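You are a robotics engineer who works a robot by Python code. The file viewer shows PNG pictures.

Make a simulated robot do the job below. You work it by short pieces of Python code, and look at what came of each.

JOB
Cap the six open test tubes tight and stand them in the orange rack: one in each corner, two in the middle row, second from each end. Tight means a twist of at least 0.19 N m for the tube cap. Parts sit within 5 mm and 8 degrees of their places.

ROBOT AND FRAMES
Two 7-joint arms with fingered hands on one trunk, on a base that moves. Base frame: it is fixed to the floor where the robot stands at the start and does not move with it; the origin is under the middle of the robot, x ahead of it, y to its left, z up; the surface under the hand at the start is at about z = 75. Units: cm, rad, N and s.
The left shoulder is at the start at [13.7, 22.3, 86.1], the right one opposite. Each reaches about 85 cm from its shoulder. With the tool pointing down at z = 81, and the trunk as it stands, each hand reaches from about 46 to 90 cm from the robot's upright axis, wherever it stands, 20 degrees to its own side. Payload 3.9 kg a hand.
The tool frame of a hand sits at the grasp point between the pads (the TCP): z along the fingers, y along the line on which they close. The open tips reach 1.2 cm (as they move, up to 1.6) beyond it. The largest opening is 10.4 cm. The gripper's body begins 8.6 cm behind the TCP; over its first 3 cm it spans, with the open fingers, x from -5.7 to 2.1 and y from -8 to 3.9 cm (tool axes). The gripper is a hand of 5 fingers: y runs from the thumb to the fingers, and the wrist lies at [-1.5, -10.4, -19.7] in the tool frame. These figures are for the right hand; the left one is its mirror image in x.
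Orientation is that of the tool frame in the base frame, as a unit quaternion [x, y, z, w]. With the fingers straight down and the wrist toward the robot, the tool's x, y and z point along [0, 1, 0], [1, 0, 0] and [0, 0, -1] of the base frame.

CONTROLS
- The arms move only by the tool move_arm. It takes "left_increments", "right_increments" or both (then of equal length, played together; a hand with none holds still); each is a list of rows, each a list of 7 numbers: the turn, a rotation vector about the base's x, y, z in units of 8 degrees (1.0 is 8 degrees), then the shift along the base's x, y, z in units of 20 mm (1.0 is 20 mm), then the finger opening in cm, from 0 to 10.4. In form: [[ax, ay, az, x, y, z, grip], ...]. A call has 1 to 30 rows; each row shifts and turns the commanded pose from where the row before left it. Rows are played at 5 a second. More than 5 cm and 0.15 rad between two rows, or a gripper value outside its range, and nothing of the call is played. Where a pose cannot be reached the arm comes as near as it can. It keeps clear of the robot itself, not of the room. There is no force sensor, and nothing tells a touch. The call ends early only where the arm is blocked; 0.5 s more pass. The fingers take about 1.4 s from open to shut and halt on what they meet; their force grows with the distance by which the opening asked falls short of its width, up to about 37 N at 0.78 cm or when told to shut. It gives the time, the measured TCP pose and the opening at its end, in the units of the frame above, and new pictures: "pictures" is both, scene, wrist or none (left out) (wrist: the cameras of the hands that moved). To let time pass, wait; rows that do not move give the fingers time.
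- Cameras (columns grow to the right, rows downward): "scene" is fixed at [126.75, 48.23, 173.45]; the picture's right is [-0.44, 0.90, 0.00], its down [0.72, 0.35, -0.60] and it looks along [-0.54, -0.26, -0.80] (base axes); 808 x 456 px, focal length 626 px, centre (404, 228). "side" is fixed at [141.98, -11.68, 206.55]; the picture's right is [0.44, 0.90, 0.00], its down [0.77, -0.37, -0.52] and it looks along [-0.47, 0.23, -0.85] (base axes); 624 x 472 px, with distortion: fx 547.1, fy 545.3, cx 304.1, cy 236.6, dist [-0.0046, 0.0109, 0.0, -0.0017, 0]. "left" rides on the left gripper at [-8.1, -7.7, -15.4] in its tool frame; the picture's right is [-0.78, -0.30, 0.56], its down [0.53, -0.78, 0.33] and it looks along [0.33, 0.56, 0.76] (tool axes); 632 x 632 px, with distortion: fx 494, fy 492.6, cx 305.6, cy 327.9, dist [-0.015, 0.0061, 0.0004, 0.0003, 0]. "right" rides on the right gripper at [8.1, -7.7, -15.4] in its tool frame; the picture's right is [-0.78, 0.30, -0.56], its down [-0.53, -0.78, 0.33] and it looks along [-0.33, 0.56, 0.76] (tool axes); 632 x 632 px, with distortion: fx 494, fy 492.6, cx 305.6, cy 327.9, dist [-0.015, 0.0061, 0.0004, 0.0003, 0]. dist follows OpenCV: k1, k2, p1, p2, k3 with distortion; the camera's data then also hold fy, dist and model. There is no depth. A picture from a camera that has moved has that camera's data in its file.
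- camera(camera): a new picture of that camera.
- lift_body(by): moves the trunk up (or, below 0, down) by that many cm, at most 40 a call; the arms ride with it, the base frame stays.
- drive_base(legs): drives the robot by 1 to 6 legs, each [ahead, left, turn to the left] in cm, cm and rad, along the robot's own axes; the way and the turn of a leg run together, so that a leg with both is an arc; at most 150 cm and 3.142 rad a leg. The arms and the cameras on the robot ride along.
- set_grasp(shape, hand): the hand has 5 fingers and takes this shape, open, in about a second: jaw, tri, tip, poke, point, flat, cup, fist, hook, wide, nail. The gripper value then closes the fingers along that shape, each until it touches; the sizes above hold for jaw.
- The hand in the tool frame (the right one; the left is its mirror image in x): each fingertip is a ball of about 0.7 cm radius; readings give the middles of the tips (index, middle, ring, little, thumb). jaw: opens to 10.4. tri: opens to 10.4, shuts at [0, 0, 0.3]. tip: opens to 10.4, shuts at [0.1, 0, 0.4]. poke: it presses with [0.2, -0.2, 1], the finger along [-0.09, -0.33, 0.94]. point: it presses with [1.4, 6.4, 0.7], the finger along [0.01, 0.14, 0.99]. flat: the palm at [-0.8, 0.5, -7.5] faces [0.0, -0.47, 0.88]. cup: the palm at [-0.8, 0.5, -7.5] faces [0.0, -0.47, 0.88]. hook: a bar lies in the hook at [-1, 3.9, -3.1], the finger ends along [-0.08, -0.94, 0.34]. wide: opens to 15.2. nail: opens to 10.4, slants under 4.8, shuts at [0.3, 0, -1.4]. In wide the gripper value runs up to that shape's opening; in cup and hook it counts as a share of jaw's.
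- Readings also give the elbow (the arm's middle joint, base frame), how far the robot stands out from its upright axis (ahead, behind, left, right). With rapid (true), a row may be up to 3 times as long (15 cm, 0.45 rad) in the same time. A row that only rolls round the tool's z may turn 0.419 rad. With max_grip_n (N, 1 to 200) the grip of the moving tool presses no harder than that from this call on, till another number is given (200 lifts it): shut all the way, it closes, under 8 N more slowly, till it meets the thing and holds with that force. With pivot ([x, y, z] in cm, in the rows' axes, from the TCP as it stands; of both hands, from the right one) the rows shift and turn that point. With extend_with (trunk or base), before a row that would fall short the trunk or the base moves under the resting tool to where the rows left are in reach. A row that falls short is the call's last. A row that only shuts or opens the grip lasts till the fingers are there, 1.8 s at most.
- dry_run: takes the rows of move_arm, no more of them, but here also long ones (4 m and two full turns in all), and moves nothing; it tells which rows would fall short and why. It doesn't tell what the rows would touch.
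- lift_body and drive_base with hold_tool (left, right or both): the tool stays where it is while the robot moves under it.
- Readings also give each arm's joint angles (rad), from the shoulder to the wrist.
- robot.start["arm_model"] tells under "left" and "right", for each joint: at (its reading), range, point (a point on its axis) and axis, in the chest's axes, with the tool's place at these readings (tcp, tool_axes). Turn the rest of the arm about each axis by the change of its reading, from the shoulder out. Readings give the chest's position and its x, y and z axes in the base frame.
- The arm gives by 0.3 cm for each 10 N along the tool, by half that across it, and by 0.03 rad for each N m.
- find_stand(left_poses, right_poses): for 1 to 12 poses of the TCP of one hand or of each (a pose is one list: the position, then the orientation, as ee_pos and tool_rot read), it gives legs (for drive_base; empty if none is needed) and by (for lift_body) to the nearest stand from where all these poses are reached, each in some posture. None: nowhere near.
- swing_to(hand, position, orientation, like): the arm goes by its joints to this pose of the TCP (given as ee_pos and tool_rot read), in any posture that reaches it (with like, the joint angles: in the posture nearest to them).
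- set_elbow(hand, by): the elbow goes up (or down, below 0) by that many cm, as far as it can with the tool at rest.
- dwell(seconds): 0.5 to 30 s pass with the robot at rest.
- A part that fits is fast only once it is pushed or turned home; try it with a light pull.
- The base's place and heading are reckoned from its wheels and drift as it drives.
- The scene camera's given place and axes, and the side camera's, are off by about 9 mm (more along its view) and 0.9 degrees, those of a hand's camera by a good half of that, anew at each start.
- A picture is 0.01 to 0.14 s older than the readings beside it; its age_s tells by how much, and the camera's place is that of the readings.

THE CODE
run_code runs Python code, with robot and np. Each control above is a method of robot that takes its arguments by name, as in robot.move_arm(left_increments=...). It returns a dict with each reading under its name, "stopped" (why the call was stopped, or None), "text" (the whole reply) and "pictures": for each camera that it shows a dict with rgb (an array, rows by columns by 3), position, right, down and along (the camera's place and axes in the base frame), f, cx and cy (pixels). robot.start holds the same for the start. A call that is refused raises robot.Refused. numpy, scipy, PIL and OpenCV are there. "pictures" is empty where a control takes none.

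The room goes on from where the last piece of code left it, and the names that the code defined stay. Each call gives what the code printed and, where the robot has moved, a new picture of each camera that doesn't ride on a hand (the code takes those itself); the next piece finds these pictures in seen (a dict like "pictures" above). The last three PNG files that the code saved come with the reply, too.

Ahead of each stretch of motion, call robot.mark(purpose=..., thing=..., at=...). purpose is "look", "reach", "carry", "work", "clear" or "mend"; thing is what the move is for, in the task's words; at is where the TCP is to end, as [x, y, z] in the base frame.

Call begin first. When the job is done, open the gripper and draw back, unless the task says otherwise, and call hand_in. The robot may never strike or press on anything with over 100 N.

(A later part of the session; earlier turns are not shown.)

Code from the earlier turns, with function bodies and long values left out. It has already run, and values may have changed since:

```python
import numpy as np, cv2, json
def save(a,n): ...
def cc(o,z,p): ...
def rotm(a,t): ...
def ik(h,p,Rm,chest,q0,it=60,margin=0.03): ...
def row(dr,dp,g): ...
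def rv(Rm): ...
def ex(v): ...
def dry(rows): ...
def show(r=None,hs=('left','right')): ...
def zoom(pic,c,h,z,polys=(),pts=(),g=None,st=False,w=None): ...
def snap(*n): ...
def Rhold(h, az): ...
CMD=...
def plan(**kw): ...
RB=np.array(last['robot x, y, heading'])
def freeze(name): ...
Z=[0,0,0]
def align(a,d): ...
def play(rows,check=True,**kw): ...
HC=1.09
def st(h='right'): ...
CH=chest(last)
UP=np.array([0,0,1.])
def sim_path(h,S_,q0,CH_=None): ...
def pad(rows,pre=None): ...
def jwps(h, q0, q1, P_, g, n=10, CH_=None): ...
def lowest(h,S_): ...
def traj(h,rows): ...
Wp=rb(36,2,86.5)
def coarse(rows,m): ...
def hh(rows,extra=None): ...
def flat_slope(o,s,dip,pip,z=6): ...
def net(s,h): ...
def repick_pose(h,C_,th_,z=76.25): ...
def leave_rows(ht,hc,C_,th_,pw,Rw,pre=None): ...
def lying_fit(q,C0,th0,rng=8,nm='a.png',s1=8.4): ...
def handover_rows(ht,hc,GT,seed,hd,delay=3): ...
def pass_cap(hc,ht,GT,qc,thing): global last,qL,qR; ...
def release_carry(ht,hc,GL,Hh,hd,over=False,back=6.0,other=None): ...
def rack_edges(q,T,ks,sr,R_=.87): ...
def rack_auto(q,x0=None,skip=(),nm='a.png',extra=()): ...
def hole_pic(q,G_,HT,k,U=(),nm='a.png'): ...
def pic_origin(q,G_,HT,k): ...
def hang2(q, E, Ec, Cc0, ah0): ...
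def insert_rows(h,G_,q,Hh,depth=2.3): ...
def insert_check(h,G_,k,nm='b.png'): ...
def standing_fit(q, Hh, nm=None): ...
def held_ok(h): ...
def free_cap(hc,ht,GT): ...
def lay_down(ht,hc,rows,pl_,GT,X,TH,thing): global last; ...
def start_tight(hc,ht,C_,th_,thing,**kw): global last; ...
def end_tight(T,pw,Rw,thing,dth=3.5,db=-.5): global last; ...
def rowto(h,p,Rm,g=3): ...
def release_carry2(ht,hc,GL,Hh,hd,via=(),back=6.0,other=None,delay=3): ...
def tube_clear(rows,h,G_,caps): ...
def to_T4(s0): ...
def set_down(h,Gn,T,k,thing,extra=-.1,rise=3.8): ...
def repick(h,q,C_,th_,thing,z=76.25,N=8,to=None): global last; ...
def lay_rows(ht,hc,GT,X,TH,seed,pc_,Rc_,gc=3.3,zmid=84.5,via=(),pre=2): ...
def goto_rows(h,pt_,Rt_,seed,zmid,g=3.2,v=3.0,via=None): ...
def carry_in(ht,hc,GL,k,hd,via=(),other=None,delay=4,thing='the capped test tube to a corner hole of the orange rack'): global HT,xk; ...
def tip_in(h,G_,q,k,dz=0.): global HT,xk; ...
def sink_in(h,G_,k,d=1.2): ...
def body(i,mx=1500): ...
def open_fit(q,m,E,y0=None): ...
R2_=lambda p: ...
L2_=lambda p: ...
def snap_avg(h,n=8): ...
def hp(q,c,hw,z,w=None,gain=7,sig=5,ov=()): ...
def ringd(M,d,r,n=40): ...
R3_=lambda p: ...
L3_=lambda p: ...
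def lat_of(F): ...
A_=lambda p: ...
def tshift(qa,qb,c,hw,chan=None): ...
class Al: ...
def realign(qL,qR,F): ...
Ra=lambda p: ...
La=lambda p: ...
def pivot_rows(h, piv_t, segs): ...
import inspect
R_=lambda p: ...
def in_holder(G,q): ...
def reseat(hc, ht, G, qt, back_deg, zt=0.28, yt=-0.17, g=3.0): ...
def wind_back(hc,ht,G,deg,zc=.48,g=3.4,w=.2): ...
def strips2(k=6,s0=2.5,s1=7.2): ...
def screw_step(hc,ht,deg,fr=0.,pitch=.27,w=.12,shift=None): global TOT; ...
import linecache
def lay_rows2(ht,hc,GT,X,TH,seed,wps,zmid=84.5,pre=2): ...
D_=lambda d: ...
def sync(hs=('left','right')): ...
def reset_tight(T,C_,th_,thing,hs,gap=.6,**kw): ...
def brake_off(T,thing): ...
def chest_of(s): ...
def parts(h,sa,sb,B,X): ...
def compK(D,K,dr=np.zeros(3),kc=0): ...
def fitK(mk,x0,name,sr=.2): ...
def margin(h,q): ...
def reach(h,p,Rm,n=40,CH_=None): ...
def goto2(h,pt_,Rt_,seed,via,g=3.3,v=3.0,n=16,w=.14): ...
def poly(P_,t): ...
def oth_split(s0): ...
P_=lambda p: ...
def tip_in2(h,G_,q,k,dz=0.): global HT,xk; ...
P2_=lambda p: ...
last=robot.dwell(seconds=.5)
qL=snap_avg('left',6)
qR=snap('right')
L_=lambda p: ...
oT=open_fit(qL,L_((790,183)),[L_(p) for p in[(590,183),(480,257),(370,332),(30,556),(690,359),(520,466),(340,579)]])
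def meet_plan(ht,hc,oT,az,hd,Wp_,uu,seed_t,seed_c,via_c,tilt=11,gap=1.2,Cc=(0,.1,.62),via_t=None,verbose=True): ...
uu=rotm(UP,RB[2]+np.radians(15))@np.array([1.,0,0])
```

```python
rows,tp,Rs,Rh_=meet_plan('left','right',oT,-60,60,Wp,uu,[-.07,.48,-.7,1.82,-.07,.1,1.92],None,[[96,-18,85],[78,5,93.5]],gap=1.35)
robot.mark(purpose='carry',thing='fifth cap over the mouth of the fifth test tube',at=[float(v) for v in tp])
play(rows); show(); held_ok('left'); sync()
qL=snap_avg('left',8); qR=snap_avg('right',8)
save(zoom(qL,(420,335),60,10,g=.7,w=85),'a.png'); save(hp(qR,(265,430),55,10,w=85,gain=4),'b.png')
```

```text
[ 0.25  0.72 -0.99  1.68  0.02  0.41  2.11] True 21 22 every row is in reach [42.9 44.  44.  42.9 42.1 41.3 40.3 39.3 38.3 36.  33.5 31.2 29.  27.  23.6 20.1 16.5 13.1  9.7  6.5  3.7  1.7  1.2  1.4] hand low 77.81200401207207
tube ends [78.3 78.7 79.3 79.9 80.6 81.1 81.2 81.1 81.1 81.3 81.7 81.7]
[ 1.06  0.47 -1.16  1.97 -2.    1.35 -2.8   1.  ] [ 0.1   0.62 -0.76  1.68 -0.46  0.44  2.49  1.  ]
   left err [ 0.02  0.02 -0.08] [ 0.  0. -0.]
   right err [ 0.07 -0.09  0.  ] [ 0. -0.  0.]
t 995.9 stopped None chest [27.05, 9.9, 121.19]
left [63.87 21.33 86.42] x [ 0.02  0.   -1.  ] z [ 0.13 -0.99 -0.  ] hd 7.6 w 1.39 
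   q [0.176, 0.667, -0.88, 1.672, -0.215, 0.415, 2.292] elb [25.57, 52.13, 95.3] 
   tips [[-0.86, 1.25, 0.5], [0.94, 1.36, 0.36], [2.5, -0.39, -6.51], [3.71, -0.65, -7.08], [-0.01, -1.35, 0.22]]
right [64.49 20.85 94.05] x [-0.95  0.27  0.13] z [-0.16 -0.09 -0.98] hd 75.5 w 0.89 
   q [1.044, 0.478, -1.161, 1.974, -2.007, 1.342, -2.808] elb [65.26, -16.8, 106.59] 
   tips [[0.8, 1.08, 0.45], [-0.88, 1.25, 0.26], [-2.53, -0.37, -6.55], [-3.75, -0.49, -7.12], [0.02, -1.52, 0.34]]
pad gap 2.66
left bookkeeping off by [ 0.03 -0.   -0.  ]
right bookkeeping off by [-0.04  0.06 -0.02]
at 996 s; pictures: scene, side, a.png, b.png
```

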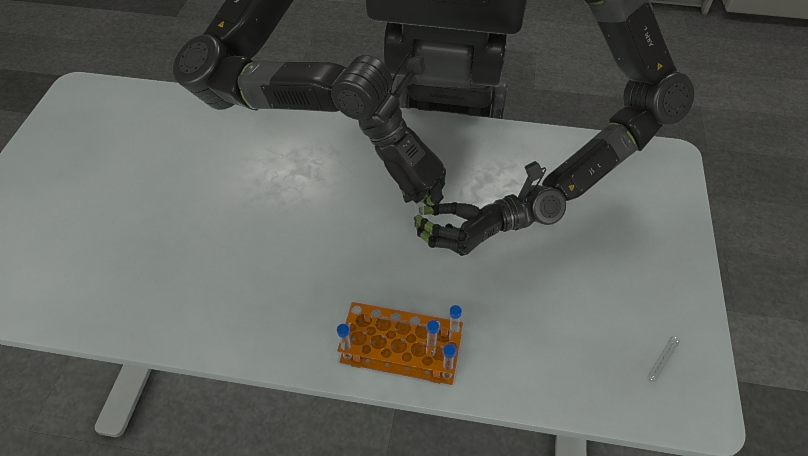

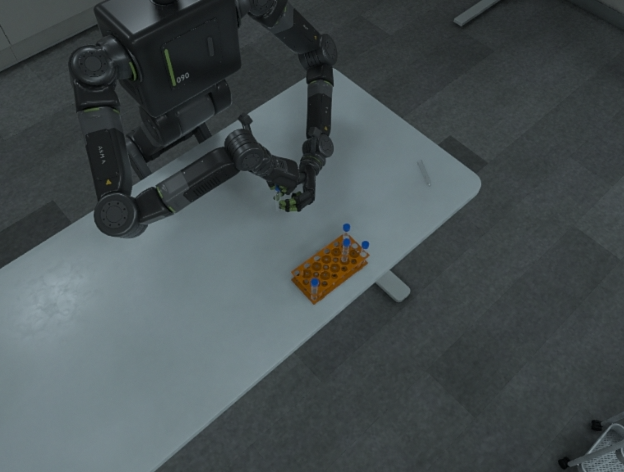

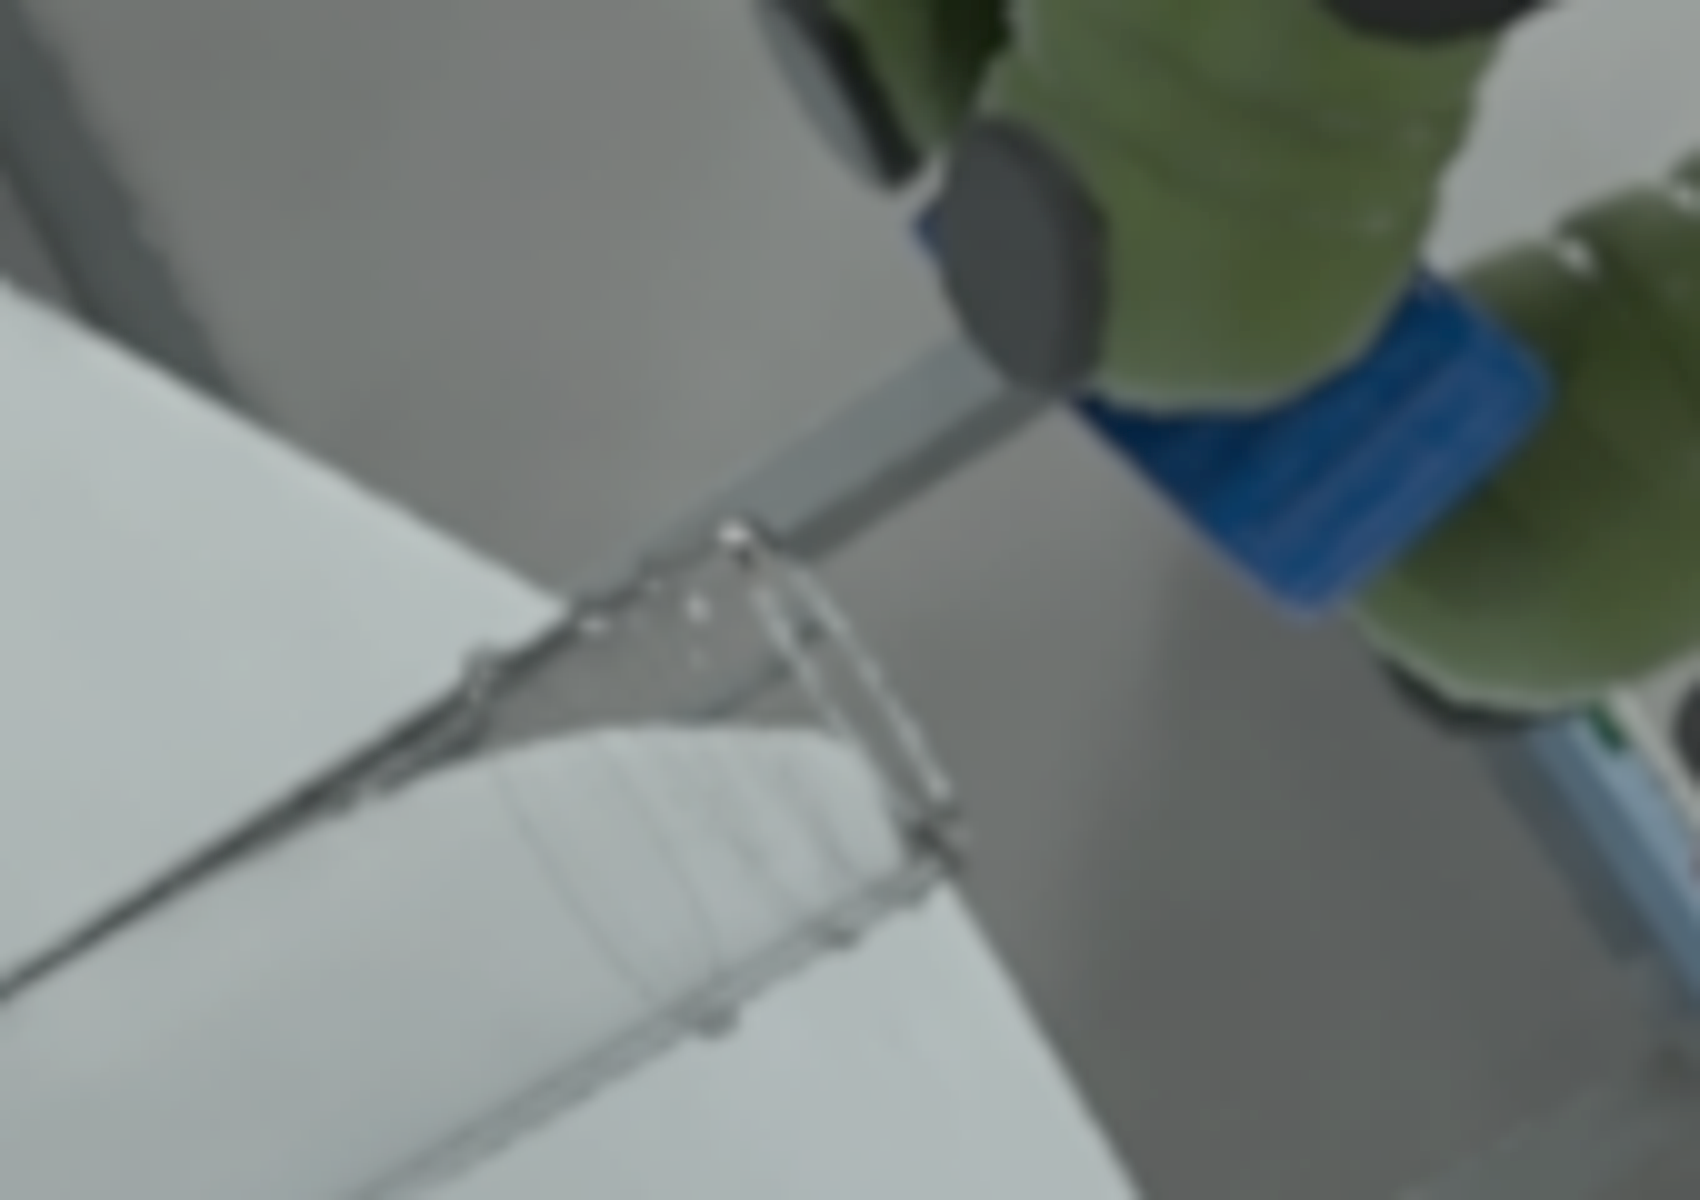

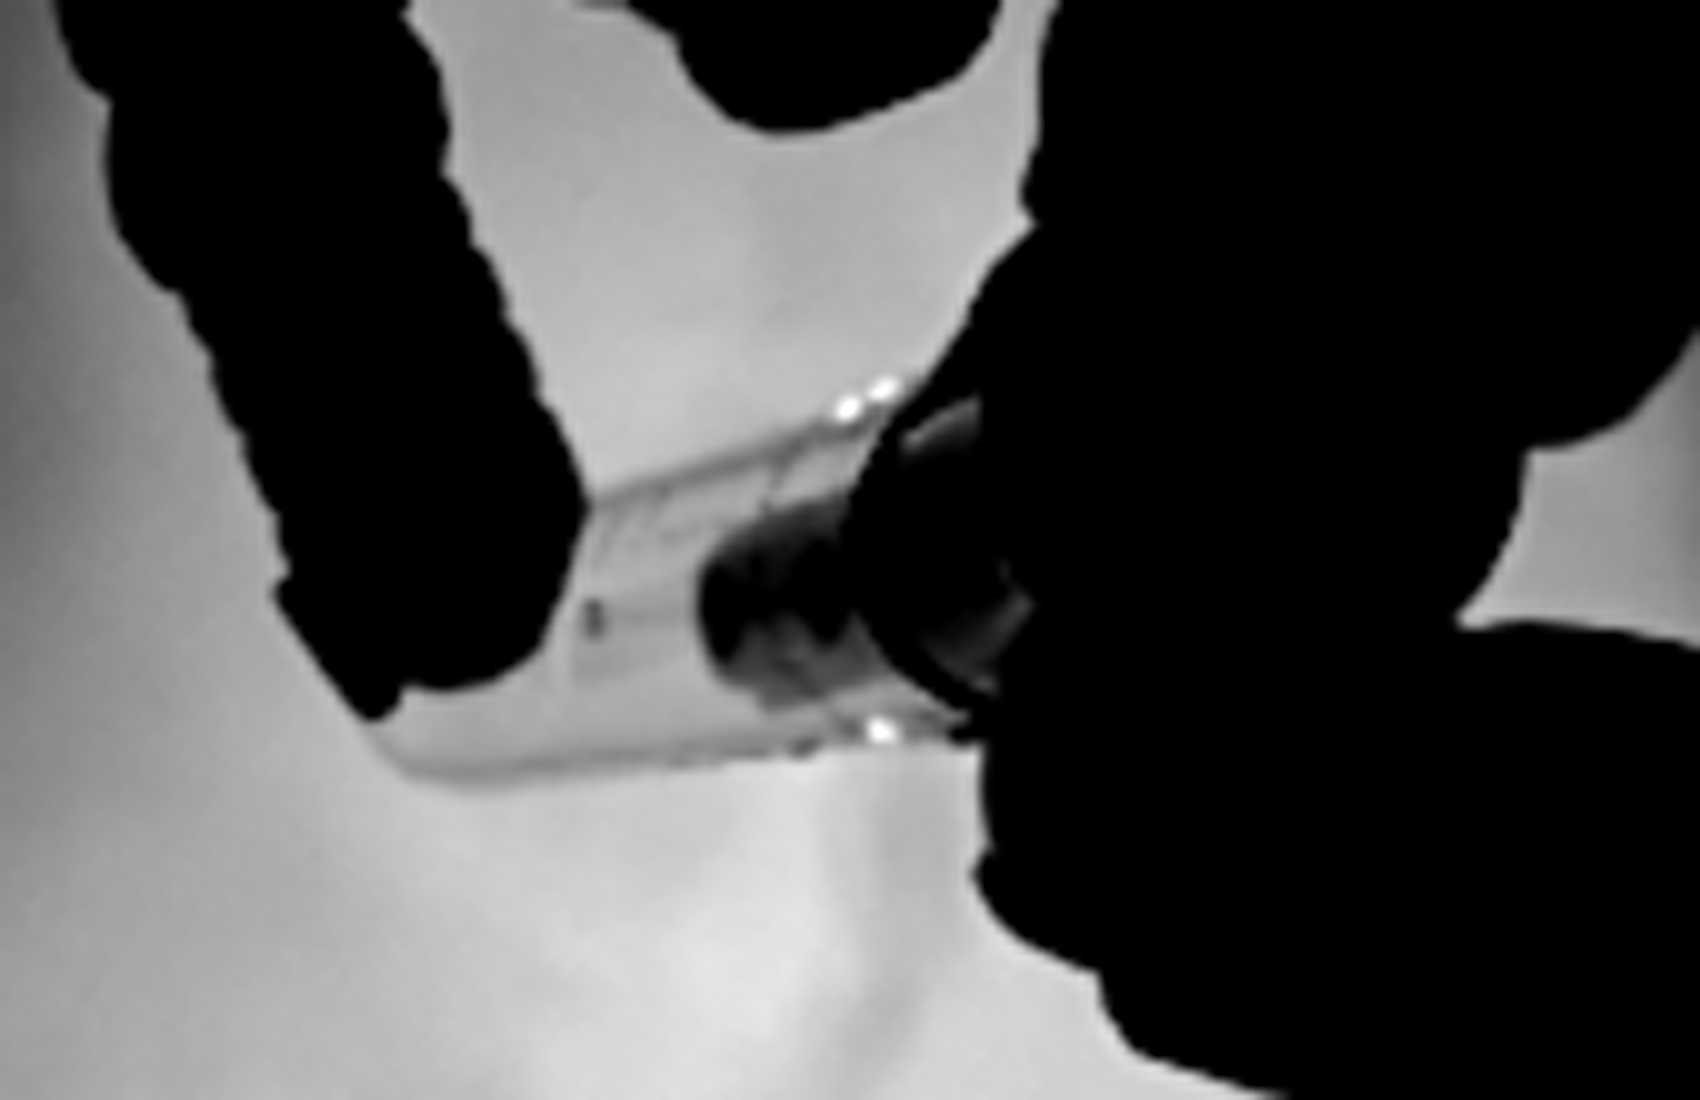

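```python
import inspect
for i in range(606,614):
    print('-----',i); print(body(i,2500))
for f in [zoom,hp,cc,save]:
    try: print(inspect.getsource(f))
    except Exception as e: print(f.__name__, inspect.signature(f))
```

```text
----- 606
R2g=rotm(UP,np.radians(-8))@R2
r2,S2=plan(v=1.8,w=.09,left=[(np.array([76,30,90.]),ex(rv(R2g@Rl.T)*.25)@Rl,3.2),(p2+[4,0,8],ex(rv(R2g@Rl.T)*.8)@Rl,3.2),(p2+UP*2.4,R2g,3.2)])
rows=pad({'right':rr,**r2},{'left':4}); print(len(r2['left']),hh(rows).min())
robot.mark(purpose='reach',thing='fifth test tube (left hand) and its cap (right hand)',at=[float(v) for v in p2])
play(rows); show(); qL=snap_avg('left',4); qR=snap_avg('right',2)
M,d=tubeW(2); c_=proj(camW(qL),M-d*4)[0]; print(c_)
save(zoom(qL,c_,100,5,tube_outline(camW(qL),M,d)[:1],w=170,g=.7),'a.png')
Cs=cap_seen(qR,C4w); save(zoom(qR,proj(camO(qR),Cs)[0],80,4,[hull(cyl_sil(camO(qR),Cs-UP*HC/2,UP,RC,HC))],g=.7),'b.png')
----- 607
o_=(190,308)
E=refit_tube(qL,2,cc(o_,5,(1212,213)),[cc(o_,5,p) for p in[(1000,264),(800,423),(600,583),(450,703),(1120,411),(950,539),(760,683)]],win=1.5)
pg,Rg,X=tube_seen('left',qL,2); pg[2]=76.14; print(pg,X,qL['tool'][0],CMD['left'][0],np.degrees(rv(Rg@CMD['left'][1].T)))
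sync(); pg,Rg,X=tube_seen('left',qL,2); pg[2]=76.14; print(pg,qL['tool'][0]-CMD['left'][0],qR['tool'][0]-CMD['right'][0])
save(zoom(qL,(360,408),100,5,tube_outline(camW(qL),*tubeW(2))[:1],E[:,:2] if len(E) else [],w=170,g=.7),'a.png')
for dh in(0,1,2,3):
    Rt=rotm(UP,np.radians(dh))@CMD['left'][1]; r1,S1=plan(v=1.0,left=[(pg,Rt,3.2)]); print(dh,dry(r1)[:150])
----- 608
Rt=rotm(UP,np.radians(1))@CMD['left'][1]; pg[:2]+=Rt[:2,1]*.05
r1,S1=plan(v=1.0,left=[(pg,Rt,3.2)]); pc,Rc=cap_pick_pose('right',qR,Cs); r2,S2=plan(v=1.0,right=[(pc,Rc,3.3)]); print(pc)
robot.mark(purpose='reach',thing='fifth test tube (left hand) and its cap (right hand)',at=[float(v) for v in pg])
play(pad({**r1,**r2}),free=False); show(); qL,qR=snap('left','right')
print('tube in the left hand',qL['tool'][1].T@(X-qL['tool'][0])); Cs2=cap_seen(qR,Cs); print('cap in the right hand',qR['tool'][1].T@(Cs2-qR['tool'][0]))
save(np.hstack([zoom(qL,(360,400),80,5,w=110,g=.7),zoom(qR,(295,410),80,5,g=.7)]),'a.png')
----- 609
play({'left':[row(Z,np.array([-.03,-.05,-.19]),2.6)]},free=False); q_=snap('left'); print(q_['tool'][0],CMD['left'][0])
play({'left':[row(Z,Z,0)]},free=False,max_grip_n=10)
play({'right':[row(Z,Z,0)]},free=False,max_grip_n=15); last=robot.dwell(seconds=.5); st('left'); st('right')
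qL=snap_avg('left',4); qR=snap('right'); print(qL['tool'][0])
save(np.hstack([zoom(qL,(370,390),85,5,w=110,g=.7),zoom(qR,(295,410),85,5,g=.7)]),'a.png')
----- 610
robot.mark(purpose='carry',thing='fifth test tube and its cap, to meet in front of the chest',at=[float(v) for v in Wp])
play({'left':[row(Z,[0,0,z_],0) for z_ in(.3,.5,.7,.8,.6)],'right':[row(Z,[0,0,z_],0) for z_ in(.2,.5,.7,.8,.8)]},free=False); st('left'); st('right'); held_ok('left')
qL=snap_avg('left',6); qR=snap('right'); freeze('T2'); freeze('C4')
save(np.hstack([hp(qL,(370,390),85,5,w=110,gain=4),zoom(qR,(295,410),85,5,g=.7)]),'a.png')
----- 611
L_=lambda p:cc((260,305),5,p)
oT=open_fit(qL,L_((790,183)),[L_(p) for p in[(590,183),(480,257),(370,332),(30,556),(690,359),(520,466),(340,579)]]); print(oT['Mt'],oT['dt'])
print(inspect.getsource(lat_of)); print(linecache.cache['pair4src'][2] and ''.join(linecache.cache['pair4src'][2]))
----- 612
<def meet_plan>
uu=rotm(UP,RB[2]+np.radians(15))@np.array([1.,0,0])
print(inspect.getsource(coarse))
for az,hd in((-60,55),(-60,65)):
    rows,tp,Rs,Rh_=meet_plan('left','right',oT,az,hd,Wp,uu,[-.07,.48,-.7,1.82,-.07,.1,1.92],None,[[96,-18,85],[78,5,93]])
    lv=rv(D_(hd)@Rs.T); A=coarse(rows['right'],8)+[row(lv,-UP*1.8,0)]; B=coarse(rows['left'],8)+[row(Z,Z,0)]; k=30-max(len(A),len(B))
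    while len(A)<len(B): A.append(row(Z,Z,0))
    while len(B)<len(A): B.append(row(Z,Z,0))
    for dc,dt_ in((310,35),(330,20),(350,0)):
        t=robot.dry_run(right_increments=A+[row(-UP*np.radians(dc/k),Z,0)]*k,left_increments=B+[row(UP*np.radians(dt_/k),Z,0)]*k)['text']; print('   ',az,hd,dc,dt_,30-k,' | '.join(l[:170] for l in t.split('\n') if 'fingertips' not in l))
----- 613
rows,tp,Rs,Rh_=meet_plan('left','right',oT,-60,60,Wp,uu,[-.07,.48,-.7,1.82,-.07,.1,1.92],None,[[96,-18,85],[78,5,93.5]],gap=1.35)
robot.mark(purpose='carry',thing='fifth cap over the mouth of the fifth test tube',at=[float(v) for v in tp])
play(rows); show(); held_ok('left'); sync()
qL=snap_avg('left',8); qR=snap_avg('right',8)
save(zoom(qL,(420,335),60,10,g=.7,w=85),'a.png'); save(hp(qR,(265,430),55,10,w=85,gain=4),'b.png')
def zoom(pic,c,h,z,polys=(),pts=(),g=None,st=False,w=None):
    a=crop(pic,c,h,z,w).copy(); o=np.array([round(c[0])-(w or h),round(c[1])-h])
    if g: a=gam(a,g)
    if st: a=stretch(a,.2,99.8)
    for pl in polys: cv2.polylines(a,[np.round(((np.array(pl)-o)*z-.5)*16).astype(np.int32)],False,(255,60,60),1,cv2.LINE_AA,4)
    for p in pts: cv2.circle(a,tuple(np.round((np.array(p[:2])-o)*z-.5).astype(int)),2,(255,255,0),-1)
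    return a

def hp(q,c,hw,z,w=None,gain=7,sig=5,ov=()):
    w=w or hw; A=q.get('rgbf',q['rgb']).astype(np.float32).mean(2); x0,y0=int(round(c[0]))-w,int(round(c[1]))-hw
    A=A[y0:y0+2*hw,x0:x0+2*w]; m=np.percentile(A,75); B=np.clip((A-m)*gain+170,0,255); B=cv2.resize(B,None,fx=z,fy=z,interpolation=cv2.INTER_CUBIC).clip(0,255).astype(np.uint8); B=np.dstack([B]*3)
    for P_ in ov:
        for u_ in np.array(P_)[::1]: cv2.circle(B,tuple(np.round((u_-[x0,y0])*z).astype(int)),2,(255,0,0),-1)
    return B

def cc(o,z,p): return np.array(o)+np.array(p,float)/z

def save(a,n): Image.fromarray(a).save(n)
at 996 s; pictures: none, as the robot has not moved
```

```python
save(zoom(qL,(420,335),60,10,g=.7,w=85),'a.png'); save(hp(qR,(265,430),55,10,w=85,gain=4),'b.png')
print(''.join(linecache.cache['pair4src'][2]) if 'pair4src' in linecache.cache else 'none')
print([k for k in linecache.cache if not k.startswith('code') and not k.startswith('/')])
import re
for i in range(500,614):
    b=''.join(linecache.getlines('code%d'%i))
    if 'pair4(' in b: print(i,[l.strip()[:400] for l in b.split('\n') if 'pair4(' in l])
```

```text
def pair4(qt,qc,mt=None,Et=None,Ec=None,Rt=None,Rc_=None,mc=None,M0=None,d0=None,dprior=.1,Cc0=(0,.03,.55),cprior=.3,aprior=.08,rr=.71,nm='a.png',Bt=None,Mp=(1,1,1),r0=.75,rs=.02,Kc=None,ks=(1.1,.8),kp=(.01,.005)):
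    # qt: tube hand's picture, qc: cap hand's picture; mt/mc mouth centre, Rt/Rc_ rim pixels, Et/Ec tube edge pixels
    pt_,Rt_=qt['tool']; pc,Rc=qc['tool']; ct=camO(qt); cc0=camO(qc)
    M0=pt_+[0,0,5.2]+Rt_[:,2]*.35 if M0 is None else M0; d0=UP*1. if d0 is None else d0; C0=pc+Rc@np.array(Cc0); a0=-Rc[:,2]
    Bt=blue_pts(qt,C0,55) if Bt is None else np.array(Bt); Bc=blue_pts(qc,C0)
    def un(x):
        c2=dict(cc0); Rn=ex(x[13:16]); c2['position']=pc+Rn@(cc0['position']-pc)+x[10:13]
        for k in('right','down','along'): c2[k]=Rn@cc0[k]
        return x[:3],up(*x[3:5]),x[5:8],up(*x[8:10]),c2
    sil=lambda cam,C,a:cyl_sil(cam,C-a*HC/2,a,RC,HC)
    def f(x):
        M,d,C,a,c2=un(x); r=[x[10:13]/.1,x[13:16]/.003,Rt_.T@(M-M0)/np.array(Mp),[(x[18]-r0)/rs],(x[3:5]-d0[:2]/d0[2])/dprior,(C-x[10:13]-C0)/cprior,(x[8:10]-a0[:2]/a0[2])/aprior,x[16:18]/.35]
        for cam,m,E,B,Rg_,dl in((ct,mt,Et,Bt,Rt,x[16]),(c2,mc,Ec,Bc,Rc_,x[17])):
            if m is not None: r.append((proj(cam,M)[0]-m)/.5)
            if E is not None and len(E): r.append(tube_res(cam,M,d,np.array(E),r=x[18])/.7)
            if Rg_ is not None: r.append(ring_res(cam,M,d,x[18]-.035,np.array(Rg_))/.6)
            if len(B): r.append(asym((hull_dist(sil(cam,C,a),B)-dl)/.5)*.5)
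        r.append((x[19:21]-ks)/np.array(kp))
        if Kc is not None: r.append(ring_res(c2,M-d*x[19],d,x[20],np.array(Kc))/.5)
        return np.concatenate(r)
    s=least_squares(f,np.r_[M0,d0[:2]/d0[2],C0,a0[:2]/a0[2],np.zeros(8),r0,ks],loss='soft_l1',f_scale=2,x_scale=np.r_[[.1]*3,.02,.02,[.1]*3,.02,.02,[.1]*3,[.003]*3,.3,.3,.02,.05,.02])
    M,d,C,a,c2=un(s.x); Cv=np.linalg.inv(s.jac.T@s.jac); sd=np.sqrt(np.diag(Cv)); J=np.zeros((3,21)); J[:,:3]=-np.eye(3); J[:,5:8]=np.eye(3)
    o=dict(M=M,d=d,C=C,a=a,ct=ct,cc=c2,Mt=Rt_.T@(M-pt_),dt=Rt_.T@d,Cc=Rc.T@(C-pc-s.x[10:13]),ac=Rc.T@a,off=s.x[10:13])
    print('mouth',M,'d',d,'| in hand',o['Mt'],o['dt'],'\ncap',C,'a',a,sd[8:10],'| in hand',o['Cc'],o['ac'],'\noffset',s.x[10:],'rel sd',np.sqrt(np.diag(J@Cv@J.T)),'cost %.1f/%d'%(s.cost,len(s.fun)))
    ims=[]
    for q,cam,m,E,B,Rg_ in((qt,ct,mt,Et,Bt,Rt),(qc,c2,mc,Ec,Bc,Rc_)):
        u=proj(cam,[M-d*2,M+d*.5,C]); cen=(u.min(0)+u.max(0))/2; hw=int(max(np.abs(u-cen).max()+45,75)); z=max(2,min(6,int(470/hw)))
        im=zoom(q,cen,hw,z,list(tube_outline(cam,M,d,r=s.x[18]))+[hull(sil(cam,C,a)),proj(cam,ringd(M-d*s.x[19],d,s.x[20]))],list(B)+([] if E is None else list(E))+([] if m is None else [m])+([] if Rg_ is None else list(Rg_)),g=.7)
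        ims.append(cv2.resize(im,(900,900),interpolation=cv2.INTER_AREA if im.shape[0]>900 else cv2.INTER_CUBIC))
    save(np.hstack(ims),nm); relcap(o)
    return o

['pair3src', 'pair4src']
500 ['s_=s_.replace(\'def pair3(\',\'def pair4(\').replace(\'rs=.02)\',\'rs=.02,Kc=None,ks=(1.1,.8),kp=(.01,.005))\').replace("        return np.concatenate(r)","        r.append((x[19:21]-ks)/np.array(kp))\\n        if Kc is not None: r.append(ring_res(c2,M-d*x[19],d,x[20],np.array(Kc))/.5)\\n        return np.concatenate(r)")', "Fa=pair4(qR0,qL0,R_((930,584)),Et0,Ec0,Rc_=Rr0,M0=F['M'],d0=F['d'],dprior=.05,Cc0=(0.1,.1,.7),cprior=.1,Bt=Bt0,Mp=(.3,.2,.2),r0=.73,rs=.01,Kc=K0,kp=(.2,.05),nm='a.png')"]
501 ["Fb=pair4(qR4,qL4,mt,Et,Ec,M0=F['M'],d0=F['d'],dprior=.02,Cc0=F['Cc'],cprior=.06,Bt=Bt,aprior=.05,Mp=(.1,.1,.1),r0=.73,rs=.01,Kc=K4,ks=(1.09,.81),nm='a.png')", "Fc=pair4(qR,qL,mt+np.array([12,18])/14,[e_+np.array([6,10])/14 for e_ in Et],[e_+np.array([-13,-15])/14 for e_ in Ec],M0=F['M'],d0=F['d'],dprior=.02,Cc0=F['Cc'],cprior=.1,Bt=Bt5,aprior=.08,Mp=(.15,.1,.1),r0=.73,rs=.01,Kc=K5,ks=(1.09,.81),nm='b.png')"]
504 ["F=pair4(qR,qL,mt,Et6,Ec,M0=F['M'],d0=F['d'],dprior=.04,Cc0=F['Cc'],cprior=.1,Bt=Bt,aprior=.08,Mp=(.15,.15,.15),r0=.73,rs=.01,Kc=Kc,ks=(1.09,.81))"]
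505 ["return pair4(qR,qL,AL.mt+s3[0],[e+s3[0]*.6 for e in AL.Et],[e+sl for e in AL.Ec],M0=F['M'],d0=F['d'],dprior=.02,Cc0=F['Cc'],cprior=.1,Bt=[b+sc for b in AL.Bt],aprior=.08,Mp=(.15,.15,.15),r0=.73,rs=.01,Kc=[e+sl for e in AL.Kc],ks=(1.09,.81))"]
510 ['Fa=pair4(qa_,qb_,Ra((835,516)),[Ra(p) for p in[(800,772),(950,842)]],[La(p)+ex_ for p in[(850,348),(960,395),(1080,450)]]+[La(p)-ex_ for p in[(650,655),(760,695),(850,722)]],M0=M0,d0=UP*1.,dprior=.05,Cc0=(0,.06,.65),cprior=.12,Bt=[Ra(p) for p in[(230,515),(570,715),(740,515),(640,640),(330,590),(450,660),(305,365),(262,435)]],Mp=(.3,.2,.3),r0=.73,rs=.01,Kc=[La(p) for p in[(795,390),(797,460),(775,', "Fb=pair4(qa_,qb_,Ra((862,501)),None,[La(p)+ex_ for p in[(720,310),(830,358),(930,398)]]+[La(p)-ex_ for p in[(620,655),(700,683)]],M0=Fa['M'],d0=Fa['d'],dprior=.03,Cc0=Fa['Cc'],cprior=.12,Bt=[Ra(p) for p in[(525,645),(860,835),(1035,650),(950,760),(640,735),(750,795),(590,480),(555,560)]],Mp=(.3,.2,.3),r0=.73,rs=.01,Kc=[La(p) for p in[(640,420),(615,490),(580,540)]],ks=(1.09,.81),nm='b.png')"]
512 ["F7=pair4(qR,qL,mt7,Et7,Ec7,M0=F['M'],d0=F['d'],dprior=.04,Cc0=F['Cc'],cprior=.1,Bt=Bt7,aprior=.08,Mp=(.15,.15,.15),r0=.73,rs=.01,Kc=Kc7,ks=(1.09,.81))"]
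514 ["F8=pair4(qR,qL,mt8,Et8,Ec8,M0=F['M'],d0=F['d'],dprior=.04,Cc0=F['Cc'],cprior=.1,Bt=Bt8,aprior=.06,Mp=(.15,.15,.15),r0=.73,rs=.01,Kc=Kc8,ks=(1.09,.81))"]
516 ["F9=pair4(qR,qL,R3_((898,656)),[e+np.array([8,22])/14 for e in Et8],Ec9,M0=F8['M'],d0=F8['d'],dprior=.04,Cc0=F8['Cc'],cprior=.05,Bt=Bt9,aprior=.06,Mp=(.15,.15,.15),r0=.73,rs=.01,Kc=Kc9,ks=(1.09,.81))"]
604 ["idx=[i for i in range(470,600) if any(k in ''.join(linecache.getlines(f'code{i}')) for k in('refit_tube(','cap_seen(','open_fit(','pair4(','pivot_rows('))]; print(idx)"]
at 996 s; pictures: a.png, b.png
```

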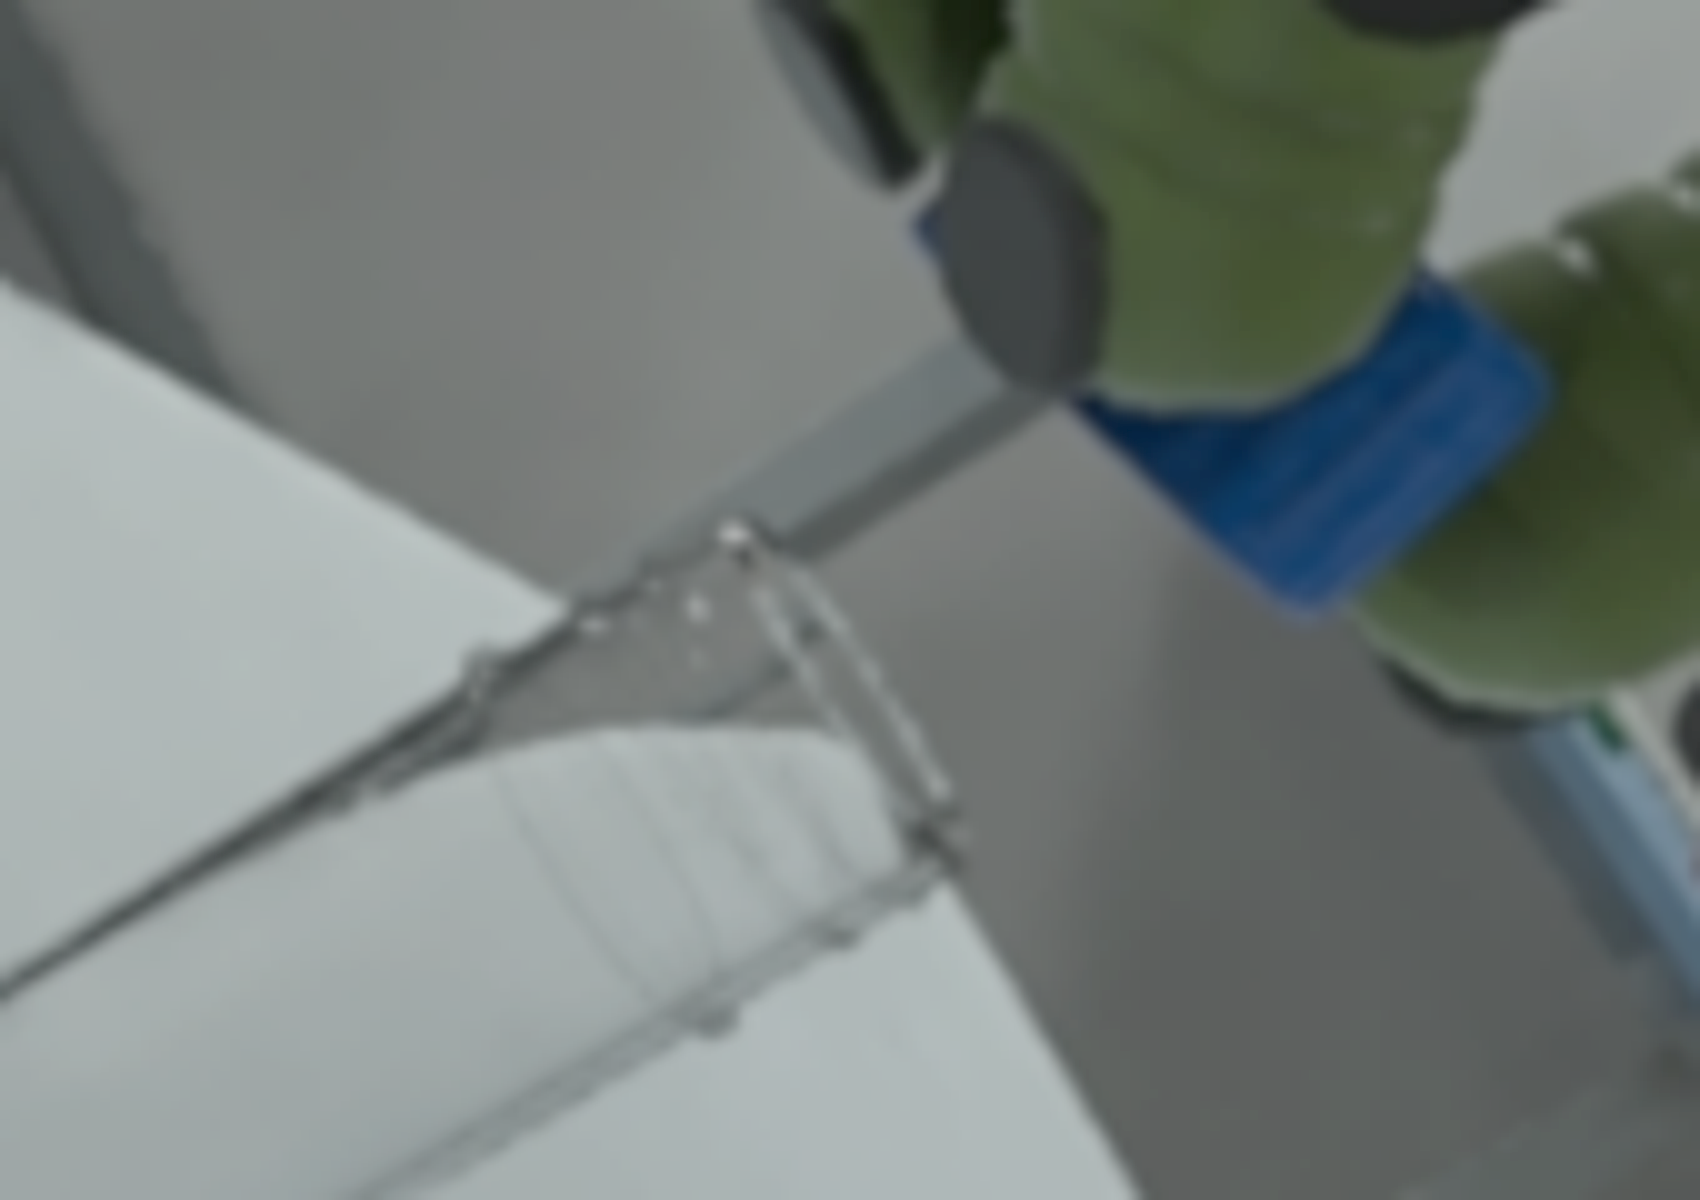

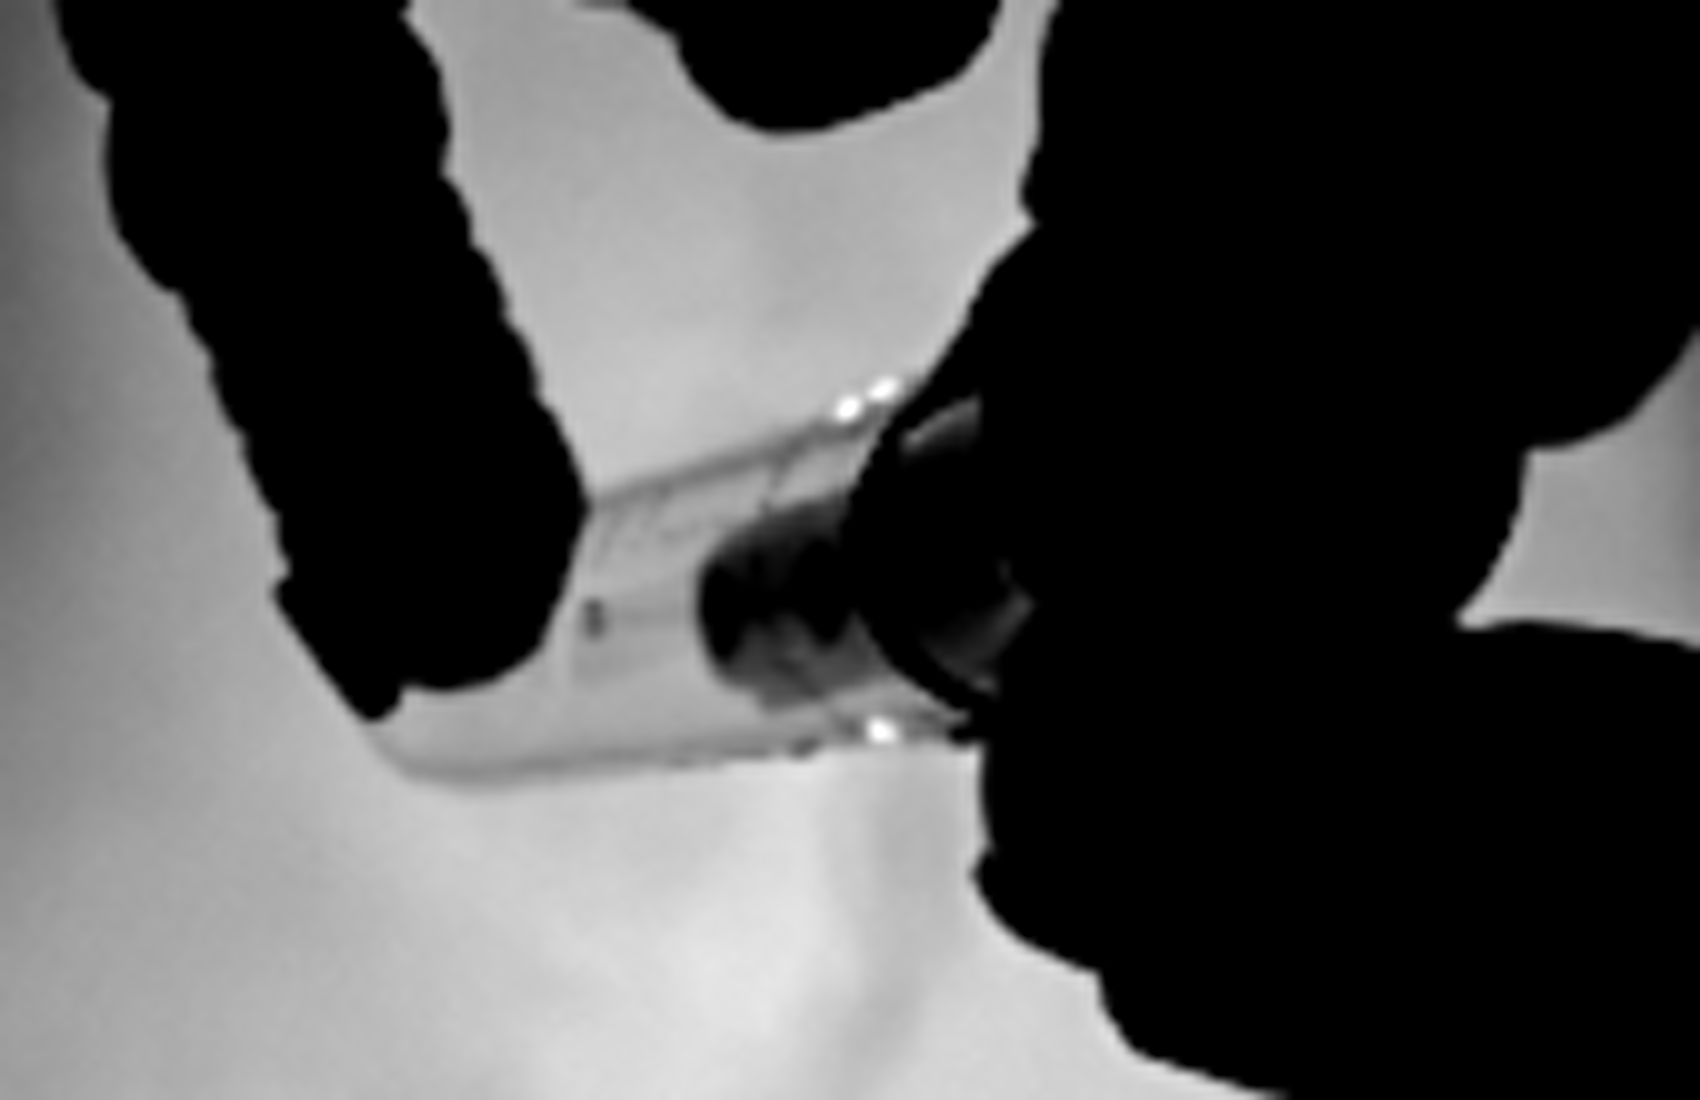

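View /tmp/a.png

```text
The path /tmp/a.png does not exist. Please provide a valid path.
```

```python
La=lambda p:cc((335,275),10,p); Ra=lambda p:cc((180,375),10,p)
mt=La((845,690)); Et=[La(p) for p in[(0,985),(250,825),(440,700),(370,1195),(600,1066),(790,960)]]
Bt=[La(p) for p in[(915,232),(1070,405),(1180,510),(1300,618),(1350,595),(1450,505),(1550,390),(1430,270)]]
Ec=[Ra(p) for p in[(600,492),(700,458),(800,425),(480,792),(600,780),(750,762)]]
pl_,Rl=qL['tool']; M0=pl_+Rl@oT['Mt']; d0=Rl@oT['dt']
F=pair4(qL,qR,mt,Et,Ec,M0=M0,d0=d0,dprior=.05,Cc0=(0,.1,.6),cprior=.15,Bt=Bt,aprior=.08,Mp=(.2,.2,.2),r0=.73,rs=.01,ks=(1.09,.81))
vv=np.cross(UP,uu); l_,g_=lat_of(F); print('u %.3f v %.3f gap %.3f'%(l_@uu,l_@vv,g_),'tilt u,v',np.degrees((F['a']-F['d'])@uu),np.degrees((F['a']-F['d'])@vv))
for i in range(514,524): print('--',i); print(body(i,1400))
```

```text
mouth [64.1  20.66 91.47] d [-0.   -0.02  1.  ] | in hand [-5.01  0.2   0.72] [-1.    0.01  0.02] 
cap [64.39 20.91 93.32] a [0.16 0.09 0.98] [0.03 0.02] | in hand [-0.06  0.1   0.65] [ 0.01 -0.   -1.  ] 
offset [-0.05 -0.04 -0.07  0.   -0.   -0.    0.06 -0.25  0.73  1.09  0.81] rel sd [0.04 0.04 0.03] cost 10.9/77
rim gap 1.31 lateral [0.21 0.23 0.01] tilt deg 11.4
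u 0.293 v 0.098 gap 1.305 tilt u,v 11.246041516453795 1.150460876139105
-- 514
mt8=R3_((883,616)); Et8=[R3_(p) for p in[(1250,505),(1480,637),(950,972),(1150,1087),(1280,1162)]]
Bt8=[R3_(p) for p in[(985,305),(680,-3),(770,85),(880,195),(930,395),(860,480),(800,545),(620,35),(570,75),(405,795),(470,822)]]
Kc8=[L3_(p) for p in[(640,155),(710,178),(775,238),(820,310),(830,400),(822,510),(790,595),(735,670),(670,705)]]
Ec8=[L3_(p) for p in[(850,255),(1000,280),(1200,315),(800,712),(1000,735),(1200,755),(1600,805),(1800,830)]]
F8=pair4(qR,qL,mt8,Et8,Ec8,M0=F['M'],d0=F['d'],dprior=.04,Cc0=F['Cc'],cprior=.1,Bt=Bt8,aprior=.06,Mp=(.15,.15,.15),r0=.73,rs=.01,Kc=Kc8,ks=(1.09,.81))
vv=np.cross(UP,uu); l_,g_=lat_of(F8); print('u',l_@uu,'v',l_@vv,'gap',g_,'rel tilt u,v',(F8['a']-F8['d'])@uu,(F8['a']-F8['d'])@vv)
-- 515
dl=uu*.28+vv*.17; q0R=qR
robot.mark(purpose='carry',thing='fourth cap: hook its low side over the neck',at=[float(v) for v in CMD['left'][0]+dl-UP*.58])
play({'left':[row(Z,dl*.6-UP*.08,0),row(Z,dl*.4-UP*.1,0),row(Z,-UP*.14,0),row(Z,-UP*.14,0),row(Z,-UP*.12,0)]},free=False)
qL=snap_avg('left',8); qR=snap_avg('right',8); print(cam_motion(q0R,qR)); st('left'); st('right')
save(zoom(qR,(195,355),42,14,g=.7,w=65),'a.png'); save(hp(qL,(360,425),40,14,w=65,gain=5),'b.png')
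-- 516
Bt9=[R3_(p) for p in[(1213,300),(912,-3),(1005,85),(1110,190),(1165,385),(1110,460),(1065,520),(855,30),(815,60),(700,808),(620,745)]]
Kc9=[L3_(p) for p in[(580,325),(635,385),(670,470),(682,570),(675,670),(645,745),(600,803)]]
Ec9=[L3_(p) for p in[(700,378),(850,398),(1050,425),(650,838),(850,852),(1100,872),(1550,893),(1800,912)]]
F9=pair4(qR,qL,R3_((898,656)),[e+np.array([8,22])/14 for e in Et8],Ec9,M0=F8['M'],d0=F8['d'],dprior=.04,Cc0=F8['Cc'],cprior=.05,Bt=Bt9,aprior=.06,Mp=(.15,.15,.15),r0=.73,rs=.01,Kc=Kc9,ks=(1.09,.81))
l_,g_=lat_of(F9); print('u',l_@uu,'v',l_@vv,'gap',g_,'rel tilt u,v',(F9['a']-F9['d'])@uu,(F9['a']-F9['d'])@vv,'mouth moved',F9['Mt']-F8['Mt'])
-- 517
dl=-uu*.52-vv*.15
play({'left':[row(Z,dl*f-UP*z_,0) for f,z_ in((.2,0),(.22,.01),(.22,.03),(.2,.06),(.16,.08))]},free=False)
qL=snap_avg('left',8); qR=snap_avg('right',8); print(cam_motion(q0R,qR)); st('left'); st('right')
save(zoom(qR,(195,355),42,14,g=.7,w=65),'a.png'); save(hp(qL,(360,425),40,14,w=65,gain=5),'b.png')
-- 518
lv=rv(align(-CMD['left'][1][:,2],np.array([0.,.015,1]))); print(np.degrees(lv))
rows=pivot_rows('left',RIM,[(lv*f,-UP*z_+uu*u_) for f,z_,u_ in((.1,.06,0),(.22,.06,0),(.25,.06,0),(.23,.06,.03),(.2,.06,.07))])
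play(rows,free=False)
qL=snap_avg('left',8); qR=snap_avg('right',8); print(cam_motion(q0R,qR)); st('left'); st('right')
save(zoom(qR,(195,355),42,14,g=.7,w=65),'a.png'); save(hp(qL,(360,425),40,14,w=65,gain=5),'b.png')
-- 519
F=dict(F8); F['Cc']=np.array([.05,.08,.66]); F['d']=np.array([0,.015,1.]); F['d']/=np.linalg.norm(F['d'])
robot.mark(purpose='carry',thing='fourth cap down onto the thread',at=[float(v) for v in CMD['left'][0]-UP*.3])
play({'left':[row(Z,-F['d']*.15+uu*.02,0),row(Z,-F['d']*.15+uu*.02,0)]},free=False)
qL=snap_avg('left',4); qR=snap_avg('right',4); print(cam_motion(q0R,qR)); st('left'); st('right')
for dc,dt_ in((300,0),(320,0),(345,0),(305,40)):
    r_=screw2('left','right',F,dc,dt_,.25); print(dc,dt_,dry(r_)[:200],hh(r_).min())
save(zoom(qR,(215,370),60,9,g=.7,w=95),'a.png')
-- 520
import time, inspect
print(time.strftime('%H:%M %d %b', time.gmtime()))
for f in [screw_step, held_fit, open_fit, take_tube, hang_fit, strips, cam_motion, snap_avg, hp, play, plan, dry, snap, st, show]:
    try: print(inspect.getsource(f))
    except Exception as e: print(f, e)
print(F)
print(CMD, GR)
-- 521
print(time.strftime('%H:%M %d %b', time.gmtime()))
for f in [screw_step, held_fit, open_fit, take_tube, hang_fit, strips, cam_motion, snap_avg, hp]:
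    try: print(inspect.getsource(f))
    except Exception as e: print(f, e)

-- 522
for f in [play, plan, dry, snap, st, show, jwps, sim_path, ik, ik_any, pivot_rows, zoom, save, Rdown, Rhold, tube_R, rb, align, recover]:
    try: print(inspect.getsource(f))
    except Exception as e: print(f, e)
print(list(F.keys()))
-- 523
for f in [screw2, _hf, strip_of, fuse, capped_fit, free_cap, held_ok]:
    try: print(inspect.getsource(f))
    except Exception as e: print(f, e)
qR=snap('right'); o=held_fit(qR,z0=.5); print({k:v for k,v in o.items() if k in('z','sl','y0')}, list(o.keys()))
show()
save(np.hstack([gam(qR['rgb'],.7)]),'a.png')
at 996 s; pictures: a.png
```

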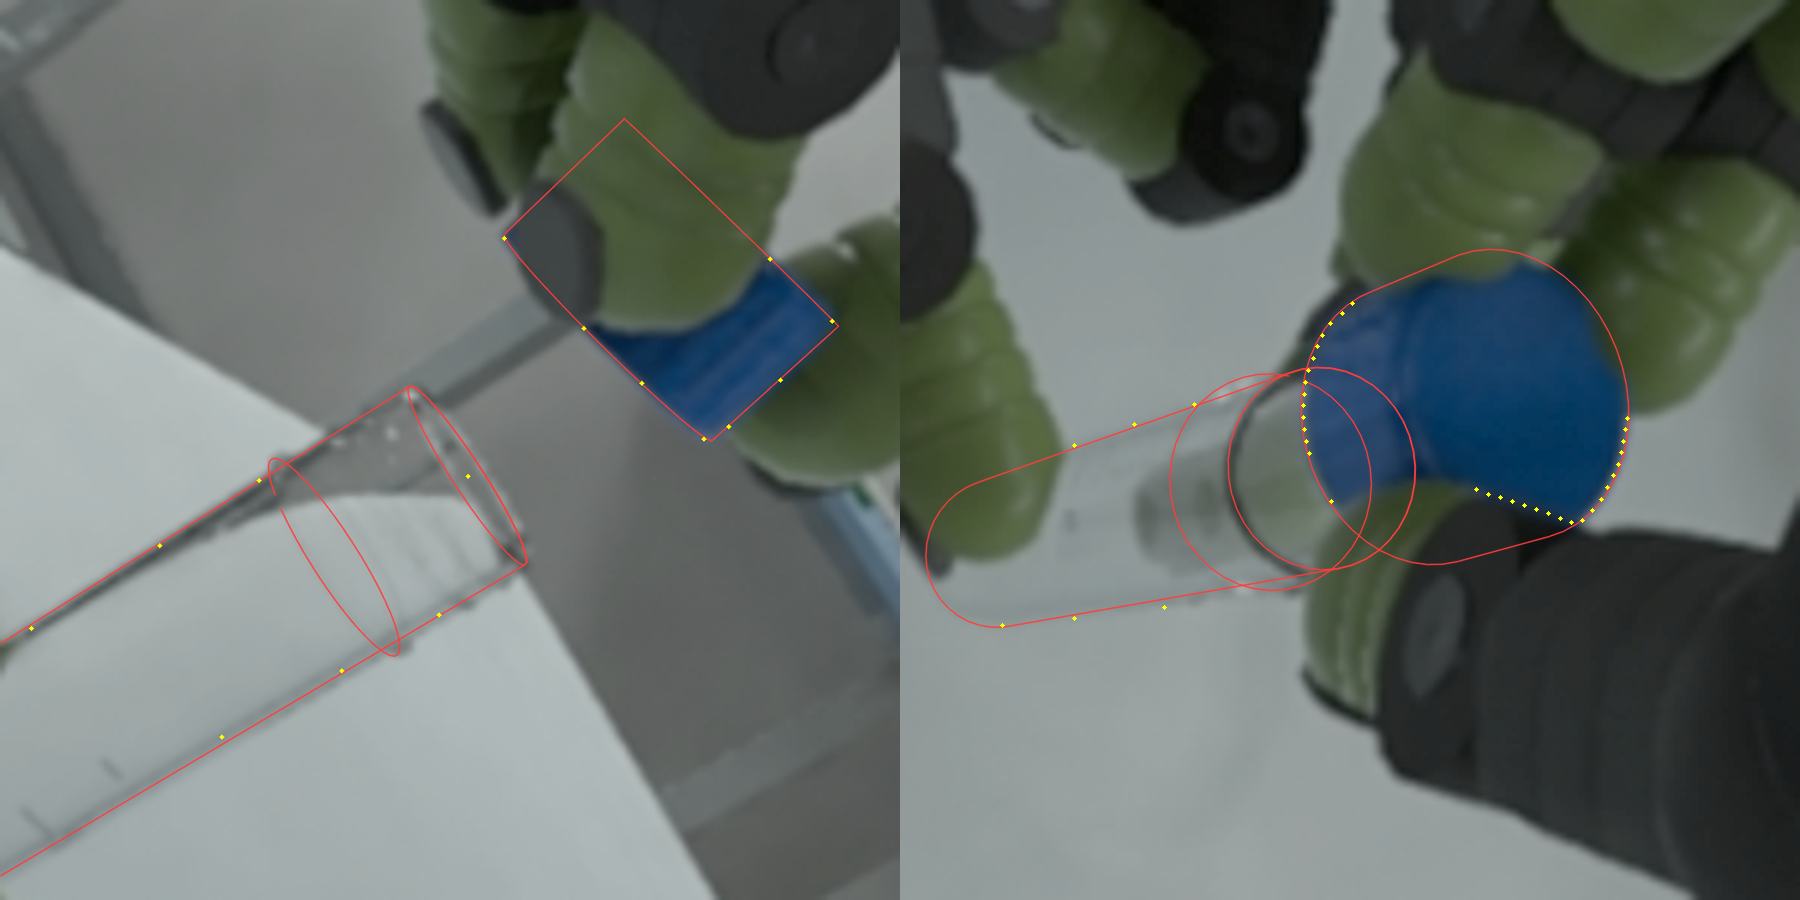

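```python
save(zoom(qR,(285,432),35,16,g=.7,w=55),'a.png')
```

```text
at 996 s; pictures: a.png
```

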